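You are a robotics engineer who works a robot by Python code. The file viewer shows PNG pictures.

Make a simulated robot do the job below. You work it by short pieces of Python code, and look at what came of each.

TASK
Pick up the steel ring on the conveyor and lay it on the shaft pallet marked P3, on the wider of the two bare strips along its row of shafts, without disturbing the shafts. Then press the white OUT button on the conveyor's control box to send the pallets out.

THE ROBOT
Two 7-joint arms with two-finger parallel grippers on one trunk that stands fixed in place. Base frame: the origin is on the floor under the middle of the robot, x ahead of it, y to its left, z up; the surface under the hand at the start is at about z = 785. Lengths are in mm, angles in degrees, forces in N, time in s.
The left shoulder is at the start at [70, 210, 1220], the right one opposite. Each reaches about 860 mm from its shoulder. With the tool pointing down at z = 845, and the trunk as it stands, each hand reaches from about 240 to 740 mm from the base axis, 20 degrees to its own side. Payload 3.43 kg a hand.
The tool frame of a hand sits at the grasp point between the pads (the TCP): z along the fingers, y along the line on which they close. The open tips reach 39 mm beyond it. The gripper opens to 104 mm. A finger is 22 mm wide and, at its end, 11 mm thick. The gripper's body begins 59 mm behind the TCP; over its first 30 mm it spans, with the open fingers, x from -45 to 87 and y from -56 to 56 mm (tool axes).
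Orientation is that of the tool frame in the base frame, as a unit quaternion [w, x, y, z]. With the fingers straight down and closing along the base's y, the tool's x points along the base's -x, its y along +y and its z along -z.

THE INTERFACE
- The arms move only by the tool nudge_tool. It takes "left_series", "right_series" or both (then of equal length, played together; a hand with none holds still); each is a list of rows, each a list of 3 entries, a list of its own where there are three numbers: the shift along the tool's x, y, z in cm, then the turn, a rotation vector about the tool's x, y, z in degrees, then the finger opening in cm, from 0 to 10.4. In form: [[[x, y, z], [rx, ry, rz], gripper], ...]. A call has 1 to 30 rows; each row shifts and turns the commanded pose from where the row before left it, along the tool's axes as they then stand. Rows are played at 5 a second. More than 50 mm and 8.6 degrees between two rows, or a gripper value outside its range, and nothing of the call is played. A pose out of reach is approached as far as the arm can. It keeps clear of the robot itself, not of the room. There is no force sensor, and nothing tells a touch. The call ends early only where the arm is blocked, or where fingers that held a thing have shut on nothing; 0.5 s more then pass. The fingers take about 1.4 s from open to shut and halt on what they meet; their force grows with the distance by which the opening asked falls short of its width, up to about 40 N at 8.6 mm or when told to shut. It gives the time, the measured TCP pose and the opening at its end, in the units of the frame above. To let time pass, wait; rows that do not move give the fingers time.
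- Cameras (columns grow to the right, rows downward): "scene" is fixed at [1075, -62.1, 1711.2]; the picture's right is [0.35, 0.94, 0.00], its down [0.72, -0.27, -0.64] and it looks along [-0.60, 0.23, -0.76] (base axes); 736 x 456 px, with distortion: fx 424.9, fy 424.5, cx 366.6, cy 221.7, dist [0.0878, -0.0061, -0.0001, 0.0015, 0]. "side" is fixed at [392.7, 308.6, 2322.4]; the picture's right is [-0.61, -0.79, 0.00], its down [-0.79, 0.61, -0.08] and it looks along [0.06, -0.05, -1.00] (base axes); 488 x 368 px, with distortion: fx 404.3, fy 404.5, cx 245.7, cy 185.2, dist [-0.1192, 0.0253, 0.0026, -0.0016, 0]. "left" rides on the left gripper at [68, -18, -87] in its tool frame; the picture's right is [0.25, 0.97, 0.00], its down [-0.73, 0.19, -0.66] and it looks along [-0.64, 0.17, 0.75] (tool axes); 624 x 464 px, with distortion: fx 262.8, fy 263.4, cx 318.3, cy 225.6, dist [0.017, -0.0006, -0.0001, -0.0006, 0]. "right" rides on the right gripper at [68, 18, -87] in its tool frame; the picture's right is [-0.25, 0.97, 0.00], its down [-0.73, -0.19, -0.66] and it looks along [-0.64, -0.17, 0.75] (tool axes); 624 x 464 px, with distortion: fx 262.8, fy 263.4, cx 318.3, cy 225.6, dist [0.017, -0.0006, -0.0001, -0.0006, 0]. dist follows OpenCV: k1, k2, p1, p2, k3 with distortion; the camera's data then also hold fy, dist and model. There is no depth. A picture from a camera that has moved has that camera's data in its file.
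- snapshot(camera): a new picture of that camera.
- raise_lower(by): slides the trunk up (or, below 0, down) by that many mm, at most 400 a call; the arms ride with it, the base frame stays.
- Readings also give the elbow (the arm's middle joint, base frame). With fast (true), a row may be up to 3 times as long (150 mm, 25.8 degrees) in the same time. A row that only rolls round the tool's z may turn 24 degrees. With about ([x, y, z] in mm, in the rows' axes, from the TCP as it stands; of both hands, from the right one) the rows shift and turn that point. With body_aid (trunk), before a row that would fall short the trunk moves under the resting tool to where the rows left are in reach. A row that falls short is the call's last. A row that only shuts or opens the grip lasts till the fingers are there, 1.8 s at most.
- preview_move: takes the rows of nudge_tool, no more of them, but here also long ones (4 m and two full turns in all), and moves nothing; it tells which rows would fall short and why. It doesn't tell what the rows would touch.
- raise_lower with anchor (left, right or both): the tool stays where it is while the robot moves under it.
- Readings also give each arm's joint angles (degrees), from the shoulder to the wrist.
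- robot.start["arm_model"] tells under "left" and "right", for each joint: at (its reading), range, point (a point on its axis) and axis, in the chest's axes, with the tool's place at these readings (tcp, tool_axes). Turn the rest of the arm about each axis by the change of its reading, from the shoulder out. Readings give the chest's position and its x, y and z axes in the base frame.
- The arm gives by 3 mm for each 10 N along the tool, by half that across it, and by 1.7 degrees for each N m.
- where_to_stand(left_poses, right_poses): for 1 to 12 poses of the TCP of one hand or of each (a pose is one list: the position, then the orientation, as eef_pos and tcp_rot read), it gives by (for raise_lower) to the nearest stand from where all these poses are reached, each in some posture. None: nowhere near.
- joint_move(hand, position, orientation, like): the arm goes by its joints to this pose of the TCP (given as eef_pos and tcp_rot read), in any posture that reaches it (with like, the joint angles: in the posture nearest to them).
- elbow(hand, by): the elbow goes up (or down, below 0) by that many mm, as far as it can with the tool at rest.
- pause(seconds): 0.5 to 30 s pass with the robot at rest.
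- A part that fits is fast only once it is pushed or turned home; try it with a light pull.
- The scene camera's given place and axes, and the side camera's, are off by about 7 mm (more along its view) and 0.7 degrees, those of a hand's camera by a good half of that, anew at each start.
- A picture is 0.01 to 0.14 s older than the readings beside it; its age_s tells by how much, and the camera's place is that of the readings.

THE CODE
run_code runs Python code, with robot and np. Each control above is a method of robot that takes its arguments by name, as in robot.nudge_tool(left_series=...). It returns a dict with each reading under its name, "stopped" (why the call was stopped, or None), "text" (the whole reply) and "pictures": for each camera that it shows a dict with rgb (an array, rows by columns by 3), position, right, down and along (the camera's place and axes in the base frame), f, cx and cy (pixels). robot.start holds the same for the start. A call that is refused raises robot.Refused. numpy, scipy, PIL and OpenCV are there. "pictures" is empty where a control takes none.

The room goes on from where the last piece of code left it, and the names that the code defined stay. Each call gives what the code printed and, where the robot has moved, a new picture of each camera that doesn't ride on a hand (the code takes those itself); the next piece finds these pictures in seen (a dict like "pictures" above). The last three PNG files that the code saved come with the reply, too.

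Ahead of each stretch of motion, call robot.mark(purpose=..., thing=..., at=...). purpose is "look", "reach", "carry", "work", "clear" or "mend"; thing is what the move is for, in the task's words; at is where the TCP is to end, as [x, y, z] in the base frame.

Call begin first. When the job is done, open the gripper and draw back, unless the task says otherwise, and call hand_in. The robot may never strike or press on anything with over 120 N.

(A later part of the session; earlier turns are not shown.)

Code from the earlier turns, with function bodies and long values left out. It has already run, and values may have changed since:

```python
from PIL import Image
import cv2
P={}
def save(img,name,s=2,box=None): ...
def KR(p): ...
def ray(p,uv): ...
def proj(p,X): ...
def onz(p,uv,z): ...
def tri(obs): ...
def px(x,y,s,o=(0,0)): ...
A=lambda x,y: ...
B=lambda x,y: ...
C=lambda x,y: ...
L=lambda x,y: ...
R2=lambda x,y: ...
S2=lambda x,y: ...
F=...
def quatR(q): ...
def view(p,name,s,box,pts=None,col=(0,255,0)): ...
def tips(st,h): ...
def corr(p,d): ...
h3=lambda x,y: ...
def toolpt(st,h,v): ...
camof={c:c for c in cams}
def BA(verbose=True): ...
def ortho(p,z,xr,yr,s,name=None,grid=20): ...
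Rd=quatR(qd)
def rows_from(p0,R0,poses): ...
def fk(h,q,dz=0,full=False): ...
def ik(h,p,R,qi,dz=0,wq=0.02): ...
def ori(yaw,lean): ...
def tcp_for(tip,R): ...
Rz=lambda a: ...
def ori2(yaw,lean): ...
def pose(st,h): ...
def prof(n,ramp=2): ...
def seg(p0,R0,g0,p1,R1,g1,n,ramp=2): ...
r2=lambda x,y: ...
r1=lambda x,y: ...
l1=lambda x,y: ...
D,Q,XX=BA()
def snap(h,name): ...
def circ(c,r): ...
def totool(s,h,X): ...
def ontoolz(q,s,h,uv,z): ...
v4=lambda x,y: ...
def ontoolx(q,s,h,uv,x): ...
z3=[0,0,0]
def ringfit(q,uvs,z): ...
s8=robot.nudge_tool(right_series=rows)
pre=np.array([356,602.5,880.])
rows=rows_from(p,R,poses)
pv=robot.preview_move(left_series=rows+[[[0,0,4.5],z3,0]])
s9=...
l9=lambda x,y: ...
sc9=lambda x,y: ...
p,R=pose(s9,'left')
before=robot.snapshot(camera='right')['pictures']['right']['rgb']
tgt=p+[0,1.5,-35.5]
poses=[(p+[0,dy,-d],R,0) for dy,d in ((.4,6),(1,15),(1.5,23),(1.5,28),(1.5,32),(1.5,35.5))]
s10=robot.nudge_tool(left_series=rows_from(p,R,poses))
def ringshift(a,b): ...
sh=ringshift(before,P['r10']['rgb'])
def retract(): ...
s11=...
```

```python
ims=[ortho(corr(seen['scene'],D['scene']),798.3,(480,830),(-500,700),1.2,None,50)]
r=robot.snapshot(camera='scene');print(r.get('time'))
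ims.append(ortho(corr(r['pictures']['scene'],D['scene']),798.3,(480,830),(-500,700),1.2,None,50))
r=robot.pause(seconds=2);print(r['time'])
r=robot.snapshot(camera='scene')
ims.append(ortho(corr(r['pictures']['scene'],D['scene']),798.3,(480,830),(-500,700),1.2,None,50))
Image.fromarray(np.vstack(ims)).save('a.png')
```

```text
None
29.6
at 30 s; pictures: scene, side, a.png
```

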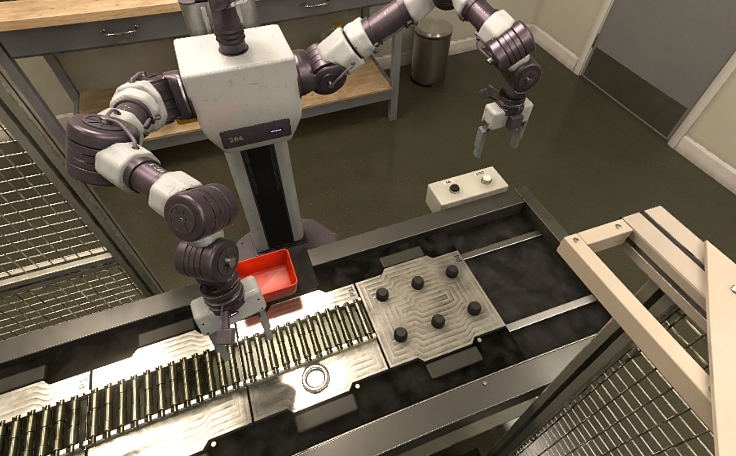

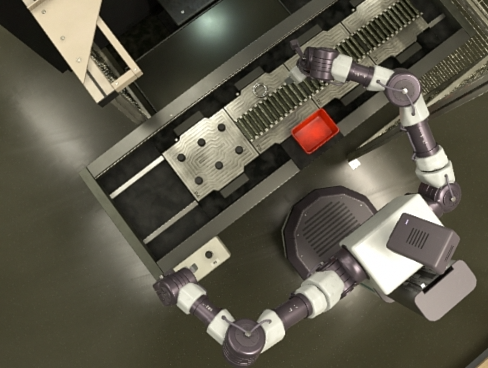

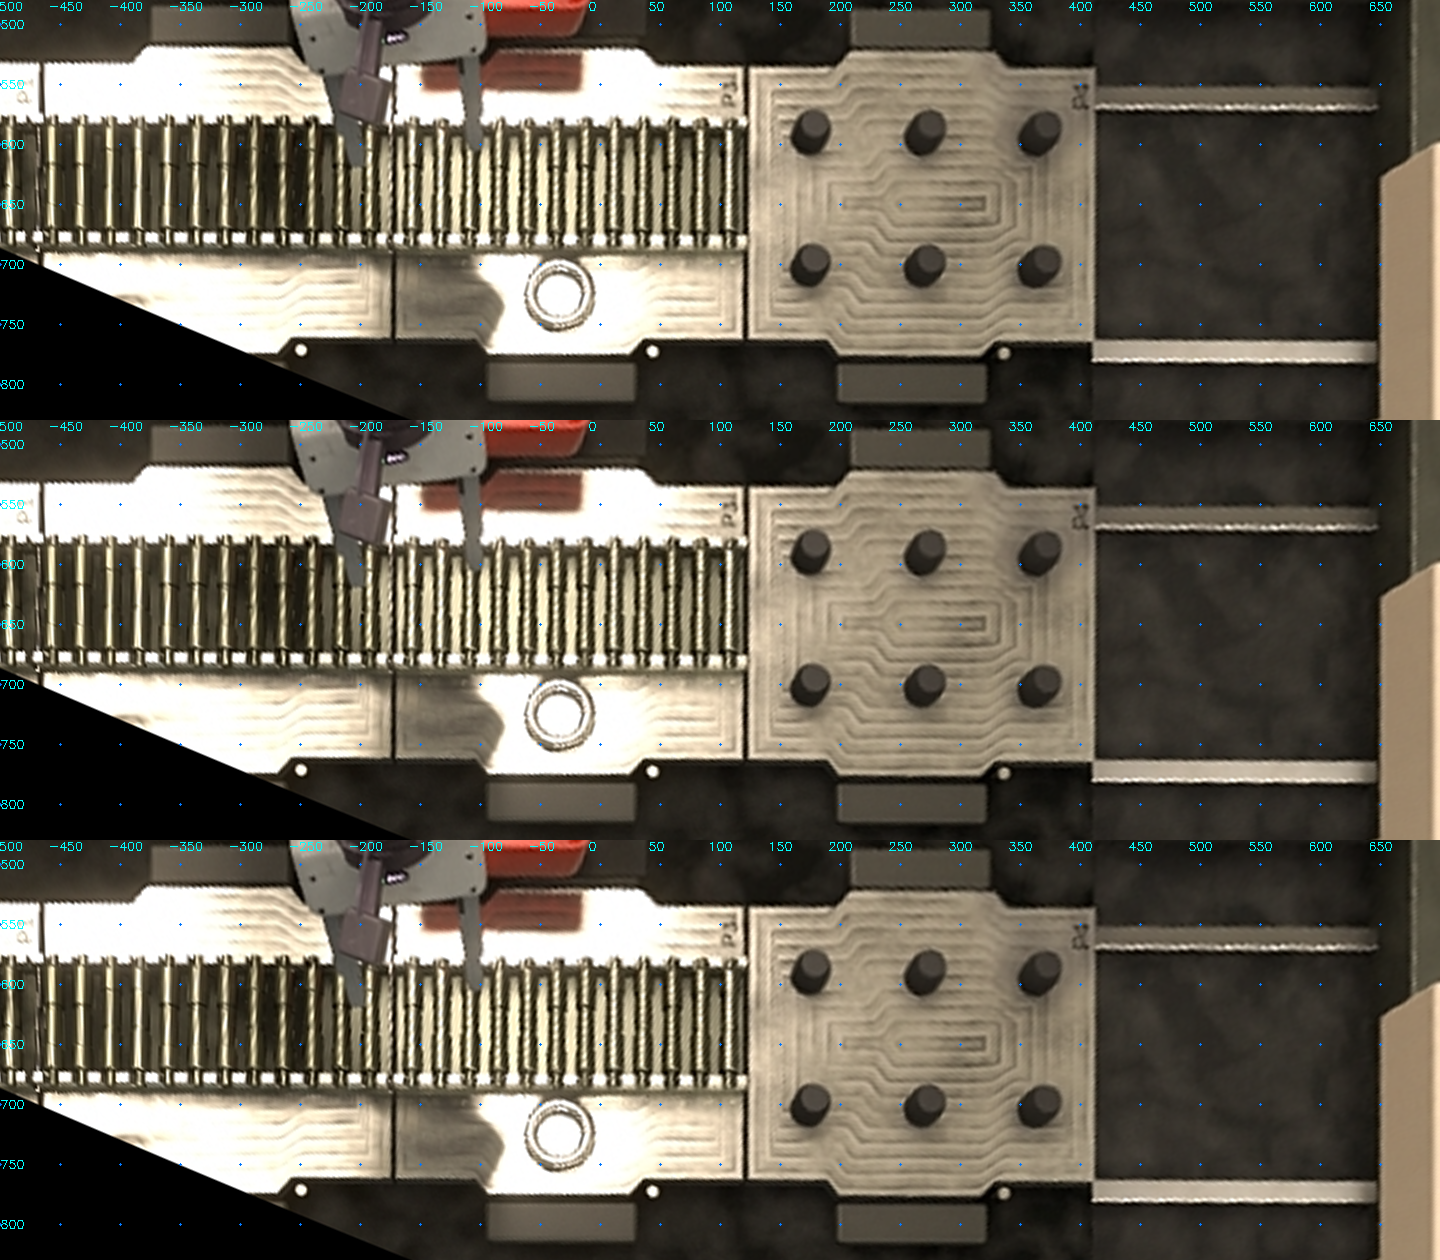

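```python
a=ortho(Q['side'],795,(330,950),(-1100,800),0.8,None,100);b=ortho(corr(seen['side'],D['side']),795,(330,950),(-1100,800),0.8,None,100)
Image.fromarray(np.vstack([a,b])).save('a.png')
snap('left','l12');save(P['l12']['rgb'],'b.png',2)
snap('right','r12');save(P['r12']['rgb'],'c.png',2)
print(onz(Q['r10'],px(522,127,2),806),onz(Q['r8'],px(808,142,2.5),806),P['r10']['age_s'],P['l10']['age_s'])
print(onz(Q['l10'],px(40,522,2),775),onz(Q['l1'],px(474,632,2.5),775),onz(Q['left'],px(411,245,2),775))
```

```text
[734.37298153 -83.99786304 806.        ] [ 732.88181871 -137.05872473  806.        ] 0.126 0.135
[522.19158531 378.81864924 775.        ] [746.39735371 316.92802542 775.        ] [536.58284158 317.38533197 775.        ]
at 30 s; pictures: a.png, b.png, c.png
```

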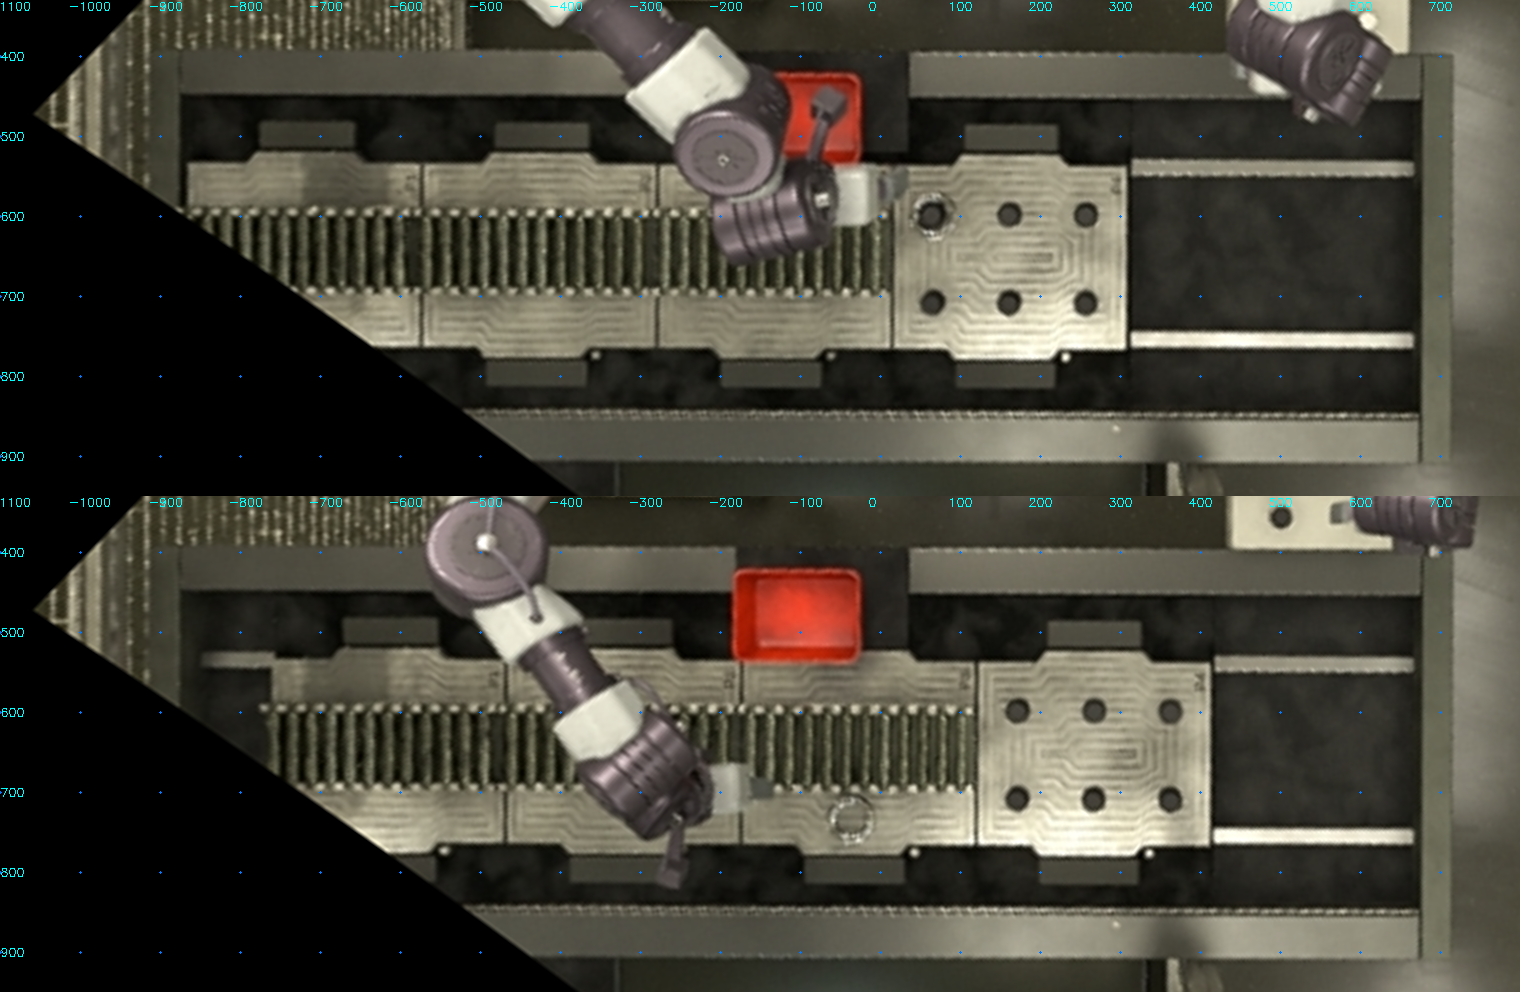

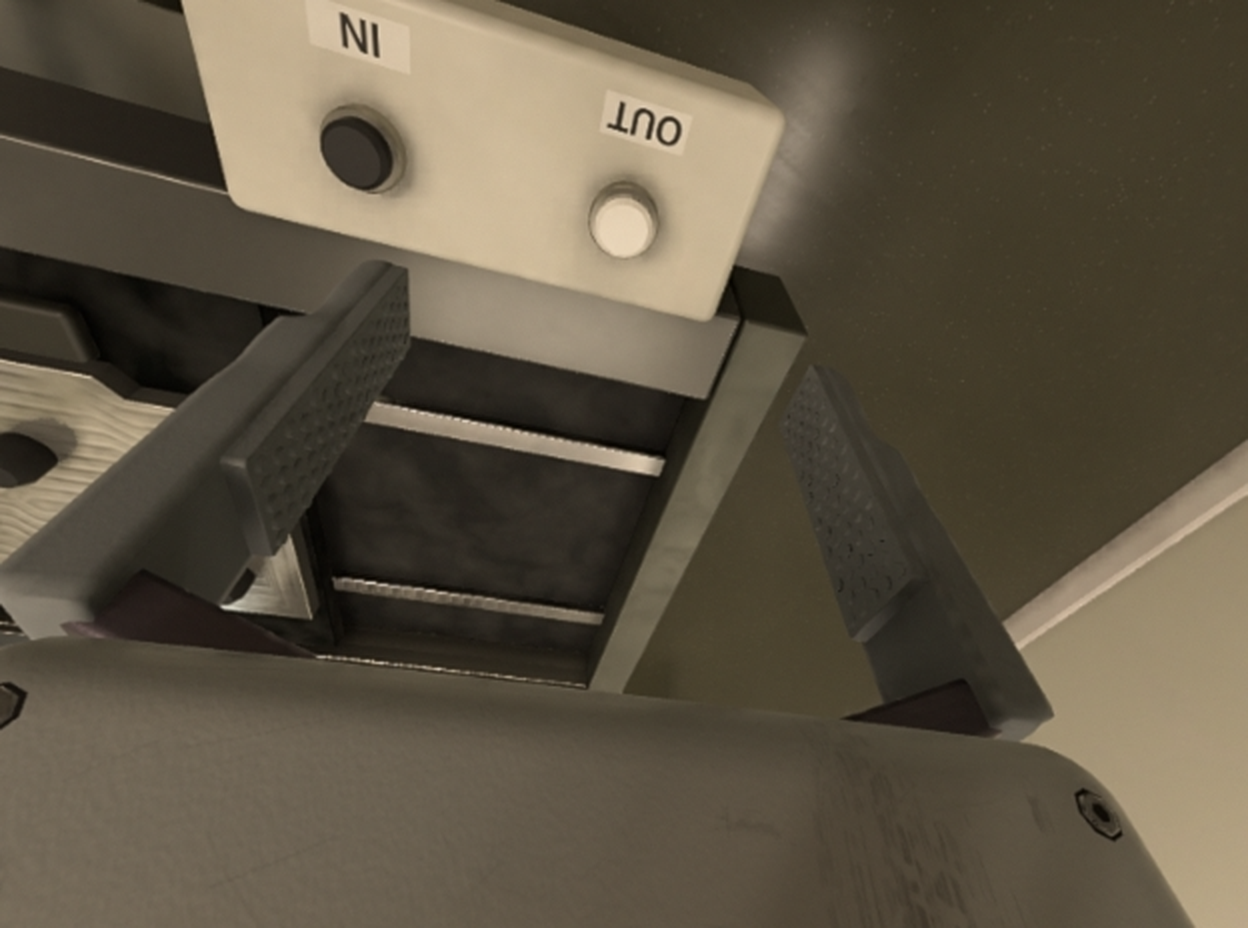

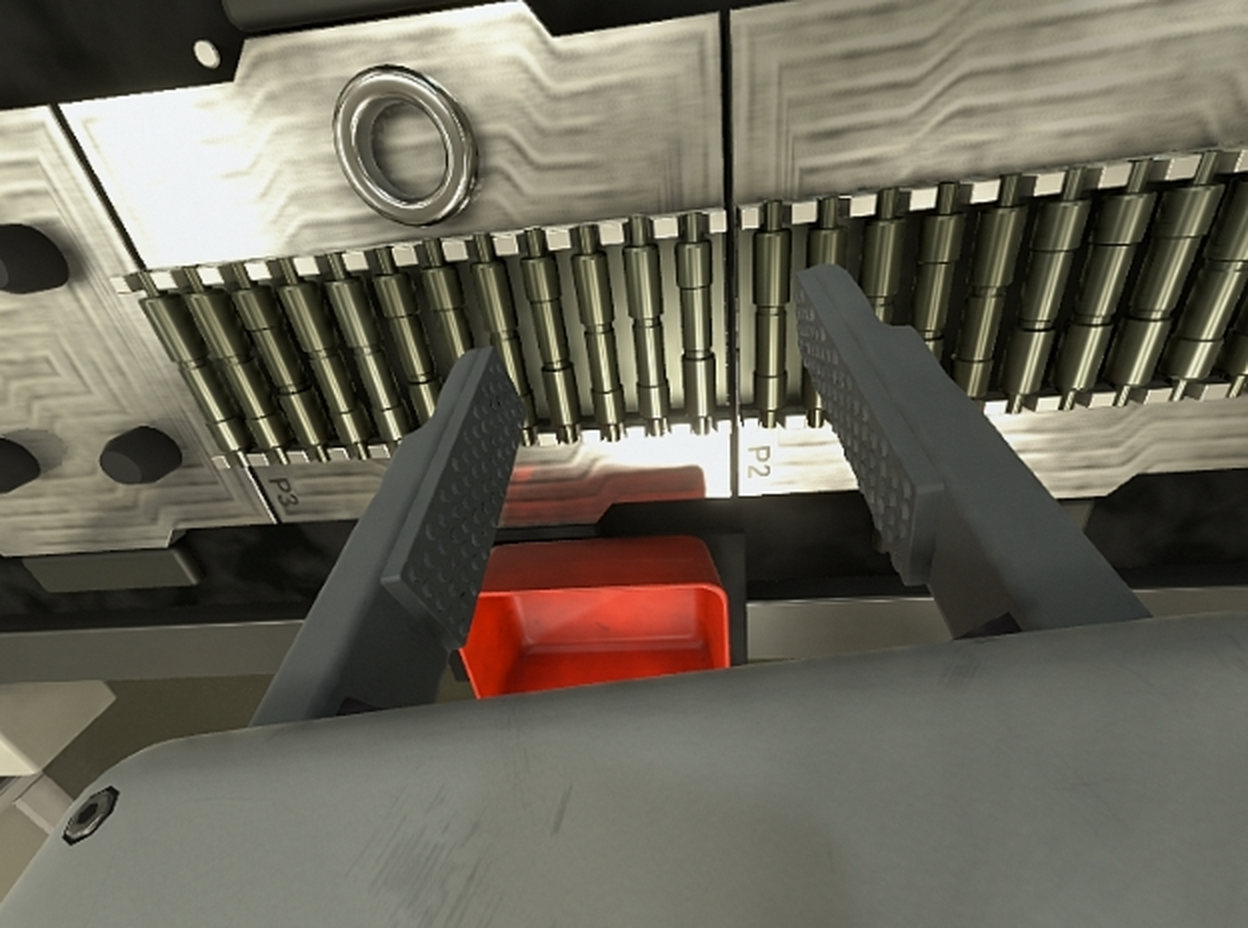

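```python
p,R=pose(s11,'left')
tgt=np.array([354.5,603.8,847.])
def ringy():
    q=corr(robot.snapshot(camera='side')['pictures']['side'],D['side'])
    ys=np.arange(300,700,1.)
    uv=proj(q,np.c_[np.full(len(ys),655.),ys,np.full(len(ys),798.)]).astype(np.float32)
    v=cv2.remap(cv2.cvtColor(q['rgb'],cv2.COLOR_RGB2GRAY),uv[None,:,0],uv[None,:,1],cv2.INTER_LINEAR)[0]
    return ys[np.where(v>105)[0].max()]
y0=ringy();print('front edge',y0)
robot.mark(purpose='work',thing='white OUT button',at=[float(v) for v in tgt])
zs=[968,952,930,908,890,877,867,859,853,849.5,847];gs=[85,60,35,10,0,0,0,0,0,0,0]
poses=[]
for i,(z,gg) in enumerate(zip(zs,gs)):
    s=min(1,(i+1)/5);xy=p+(tgt-p)*s;poses.append((np.array([xy[0],xy[1],z]),R,gg))
s10=robot.nudge_tool(left_series=rows_from(p,R,poses));print(s10['time'],s10['left_eef_pos'],s10['left_opening'],s10['stopped'])
y=ringy();print(y)
for i in range(14):
    r=robot.pause(seconds=0.5);y2=ringy();print(r['time'],y2)
    if abs(y2-y)<4: break
    y=y2
snap('left','l13')
s12=retract();print(s12['text']);print(ringy())
save(P['l13']['rgb'],'a.png',2)
```

```text
front edge 412.0
31.9 [355.6, 605.4, 851.8] 0.0 None
684.0
32.4 684.0
time: 34.4
left_eef_pos: [354.9, 603.7, 976.3]
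left_tcp_rot: [0.002, 0.0, 1.0, 0.001]
left_opening: 104.0
left_joint angles: [-10.3, 126.1, -14.1, 89.9, -62.9, 35.1, 97.4]
left_elbow: [135.4, 502.9, 1304.0]
right_eef_pos: [667.9, -137.1, 970.5]
right_tcp_rot: [-0.007, 0.991, 0.071, 0.111]
right_opening: 72.4
right_joint angles: [113.6, 12.4, -116.4, 61.3, -72.1, 21.8, -48.0]
right_elbow: [398.1, -258.7, 1237.0]
left joints allow a turn about the tool's z of: [290.0, -80.0]
trunk travel left (down, up): [-605.0, 335.0]
chest position: [4.4, 1.8, 1110.5]
chest axes: [[1.0, 0.0, -0.0038], [0.0, 1.0, -0.0018], [0.0038, 0.0018, 1.0]]
546.0
at 34 s; pictures: scene, side, a.png
```

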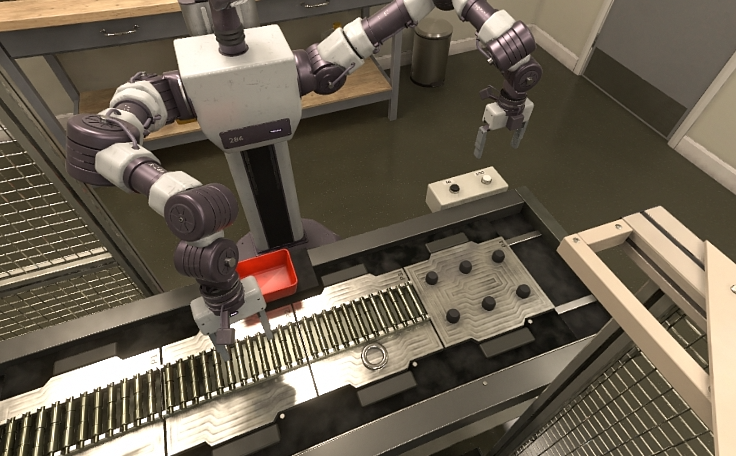

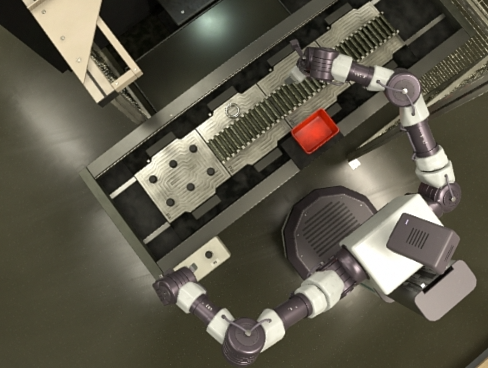

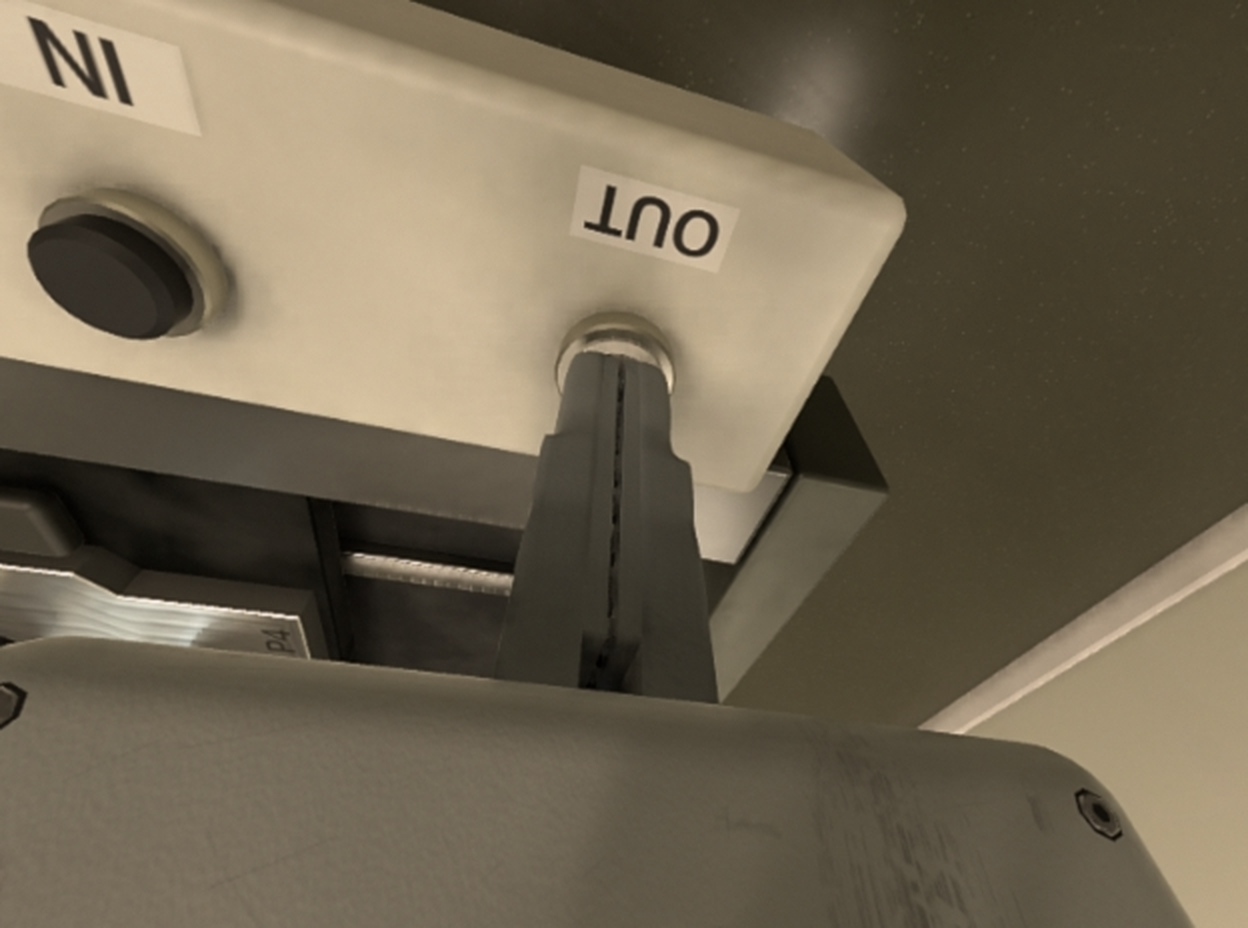

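```python
print(onz(Q['l13'],px(300,616,2),798.3),onz(Q['l13'],px(343,560,2),775))
def strip(p,c):
    q=corr(p,D[c]);xs=np.arange(570,730,1.);ys=np.arange(0,690,1.)
    Y,X=np.meshgrid(ys,xs);uv=proj(q,np.c_[X.ravel(),Y.ravel(),np.full(X.size,810.)]).reshape(X.shape+(2,)).astype(np.float32)
    return uv
UV=strip(P['side'],'side')
gs_=lambda p:cv2.remap(cv2.cvtColor(p['rgb'],cv2.COLOR_RGB2GRAY),UV[...,0],UV[...,1],cv2.INTER_LINEAR)
T=gs_(P['side8'])[:,35:295]
def travel(p=None):
    p=p or robot.snapshot(camera='side')['pictures']['side']
    _,v,_,l=cv2.minMaxLoc(cv2.matchTemplate(gs_(p),T,cv2.TM_CCOEFF_NORMED));return l[0]-35,round(v,2)
print(travel(P['side']),travel(seen['side']),travel())
ortho(corr(seen['side'],D['side']),795,(330,950),(-1100,800),0.8,'a.png',100)
```

```text
[534.46385272 492.33459967 798.3       ] [519.96266971 503.06446682 775.        ]
(0, 0.98) (237, 0.94) (237, 0.94)
at 34 s; pictures: a.png
```

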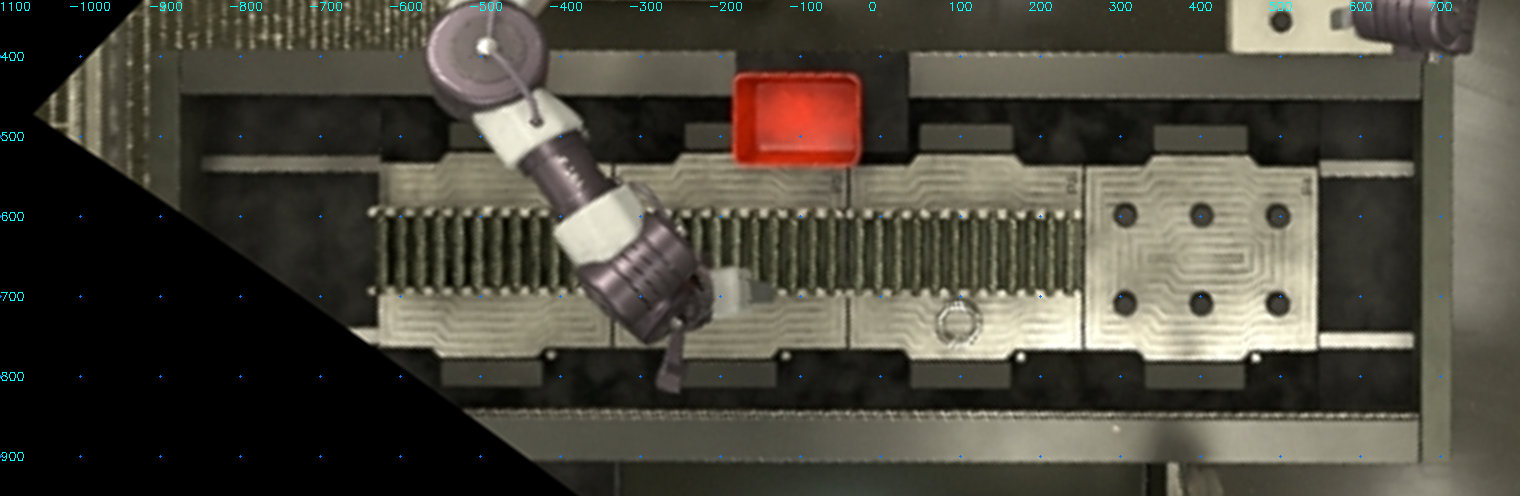

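```python
p,R=pose(s12,'left')
tgt=np.array([354.5,603.8,847.])
robot.mark(purpose='work',thing='white OUT button',at=[float(v) for v in tgt])
poses=[]
for i,(z,gg) in enumerate(zip(zs,gs)):
    s=min(1,(i+1)/5);xy=p+(tgt-p)*s;poses.append((np.array([xy[0],xy[1],z]),R,gg))
s10=robot.nudge_tool(left_series=rows_from(p,R,poses));print(s10['time'],s10['left_eef_pos'],s10['left_opening'],s10['stopped'],travel())
r=robot.pause(seconds=1.2);y,v=travel();print(r['time'],y,v)
for i in range(8):
    r=robot.pause(seconds=0.5);y2,v=travel();print(r['time'],y2,v)
    if abs(y2-y)<2: break
    y=y2
snap('left','l14');save(P['l14']['rgb'],'a.png',2)
if y2>280 and v>.7:
    s13=retract();print(s13['text']);print(travel())
    sd=robot.snapshot(camera='side')['pictures']['side'];sc=robot.snapshot(camera='scene')['pictures']['scene']
    ortho(corr(sd,D['side']),795,(330,950),(-1100,800),0.8,'b.png',100)
    ortho(corr(sc,D['scene']),798.3,(480,830),(-100,500),2.4,'c.png',50)
```

```text
36.8 [353.8, 604.2, 852.5] 0.0 None (257, 0.95)
38.0 347 0.94
38.5 347 0.94
time: 40.4
left_eef_pos: [354.4, 603.2, 977.4]
left_tcp_rot: [0.003, 0.0, 1.0, 0.0]
left_opening: 103.7
left_joint angles: [-10.3, 126.0, -14.0, 89.9, -63.1, 35.1, 97.4]
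left_elbow: [135.0, 503.5, 1304.2]
right_eef_pos: [666.8, -137.7, 969.9]
right_tcp_rot: [-0.007, 0.991, 0.071, 0.111]
right_opening: 72.4
right_joint angles: [113.6, 12.5, -116.4, 61.4, -72.1, 21.7, -48.0]
right_elbow: [397.7, -258.9, 1238.7]
left joints allow a turn about the tool's z of: [290.0, -80.0]
trunk travel left (down, up): [-605.0, 335.0]
chest position: [4.4, 1.8, 1111.4]
chest axes: [[1.0, 0.0, -0.0036], [0.0, 1.0, -0.0018], [0.0036, 0.0018, 1.0]]
(347, 0.94)
at 40 s; pictures: scene, side, a.png, b.png, c.png
```

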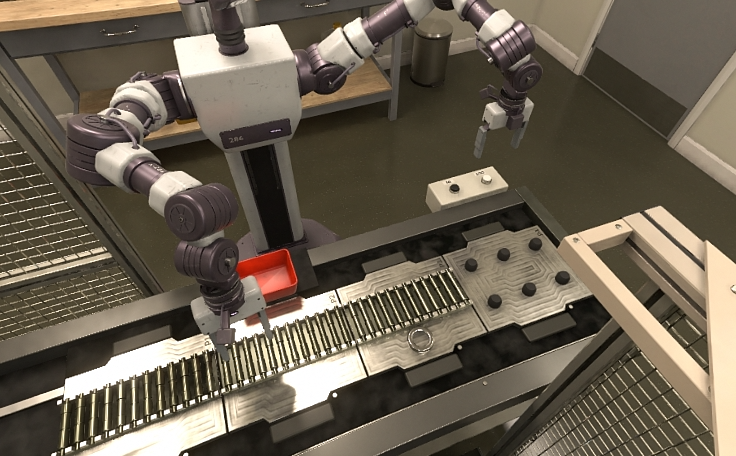

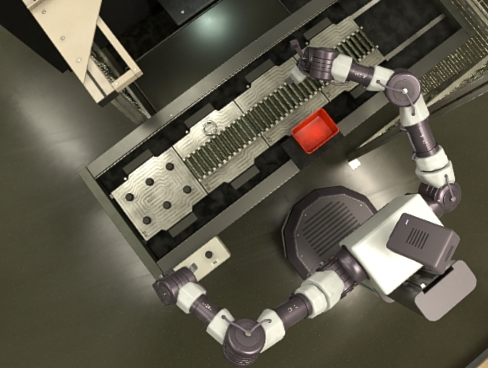

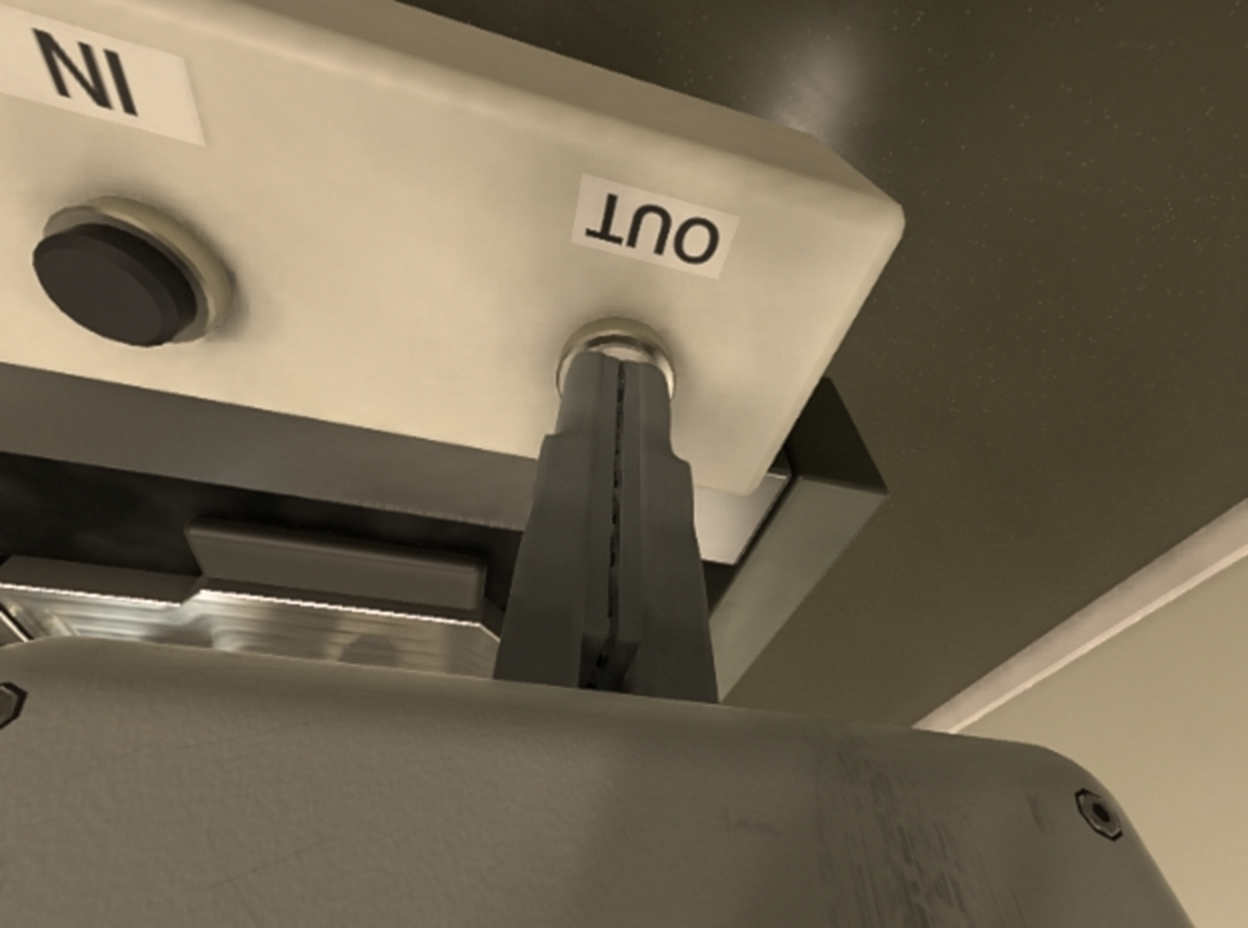

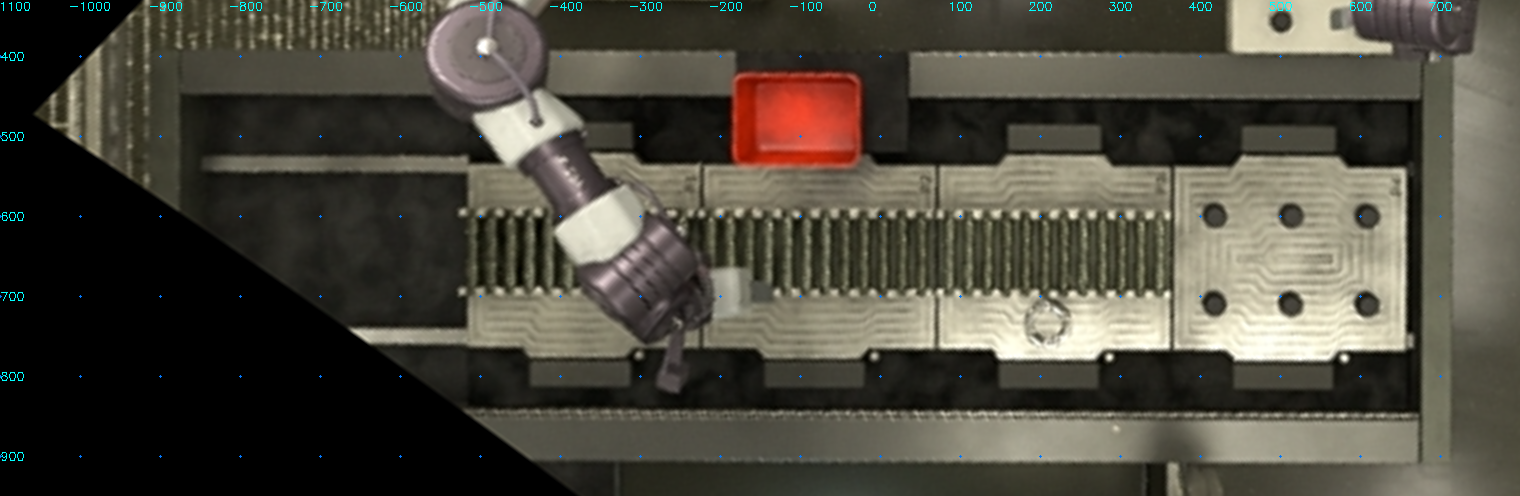

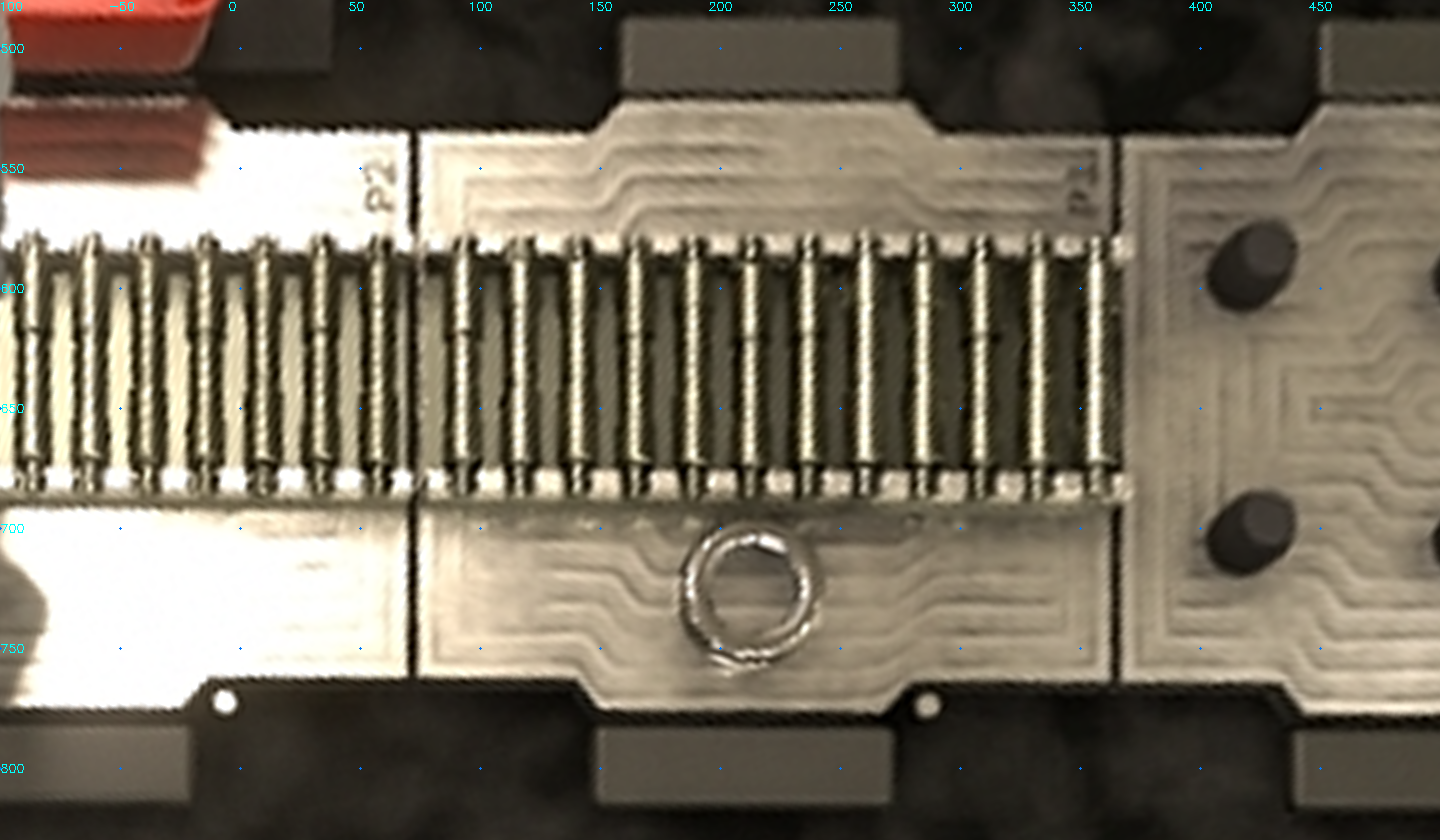

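Request:
hand_in()

```text
Handed in.
```

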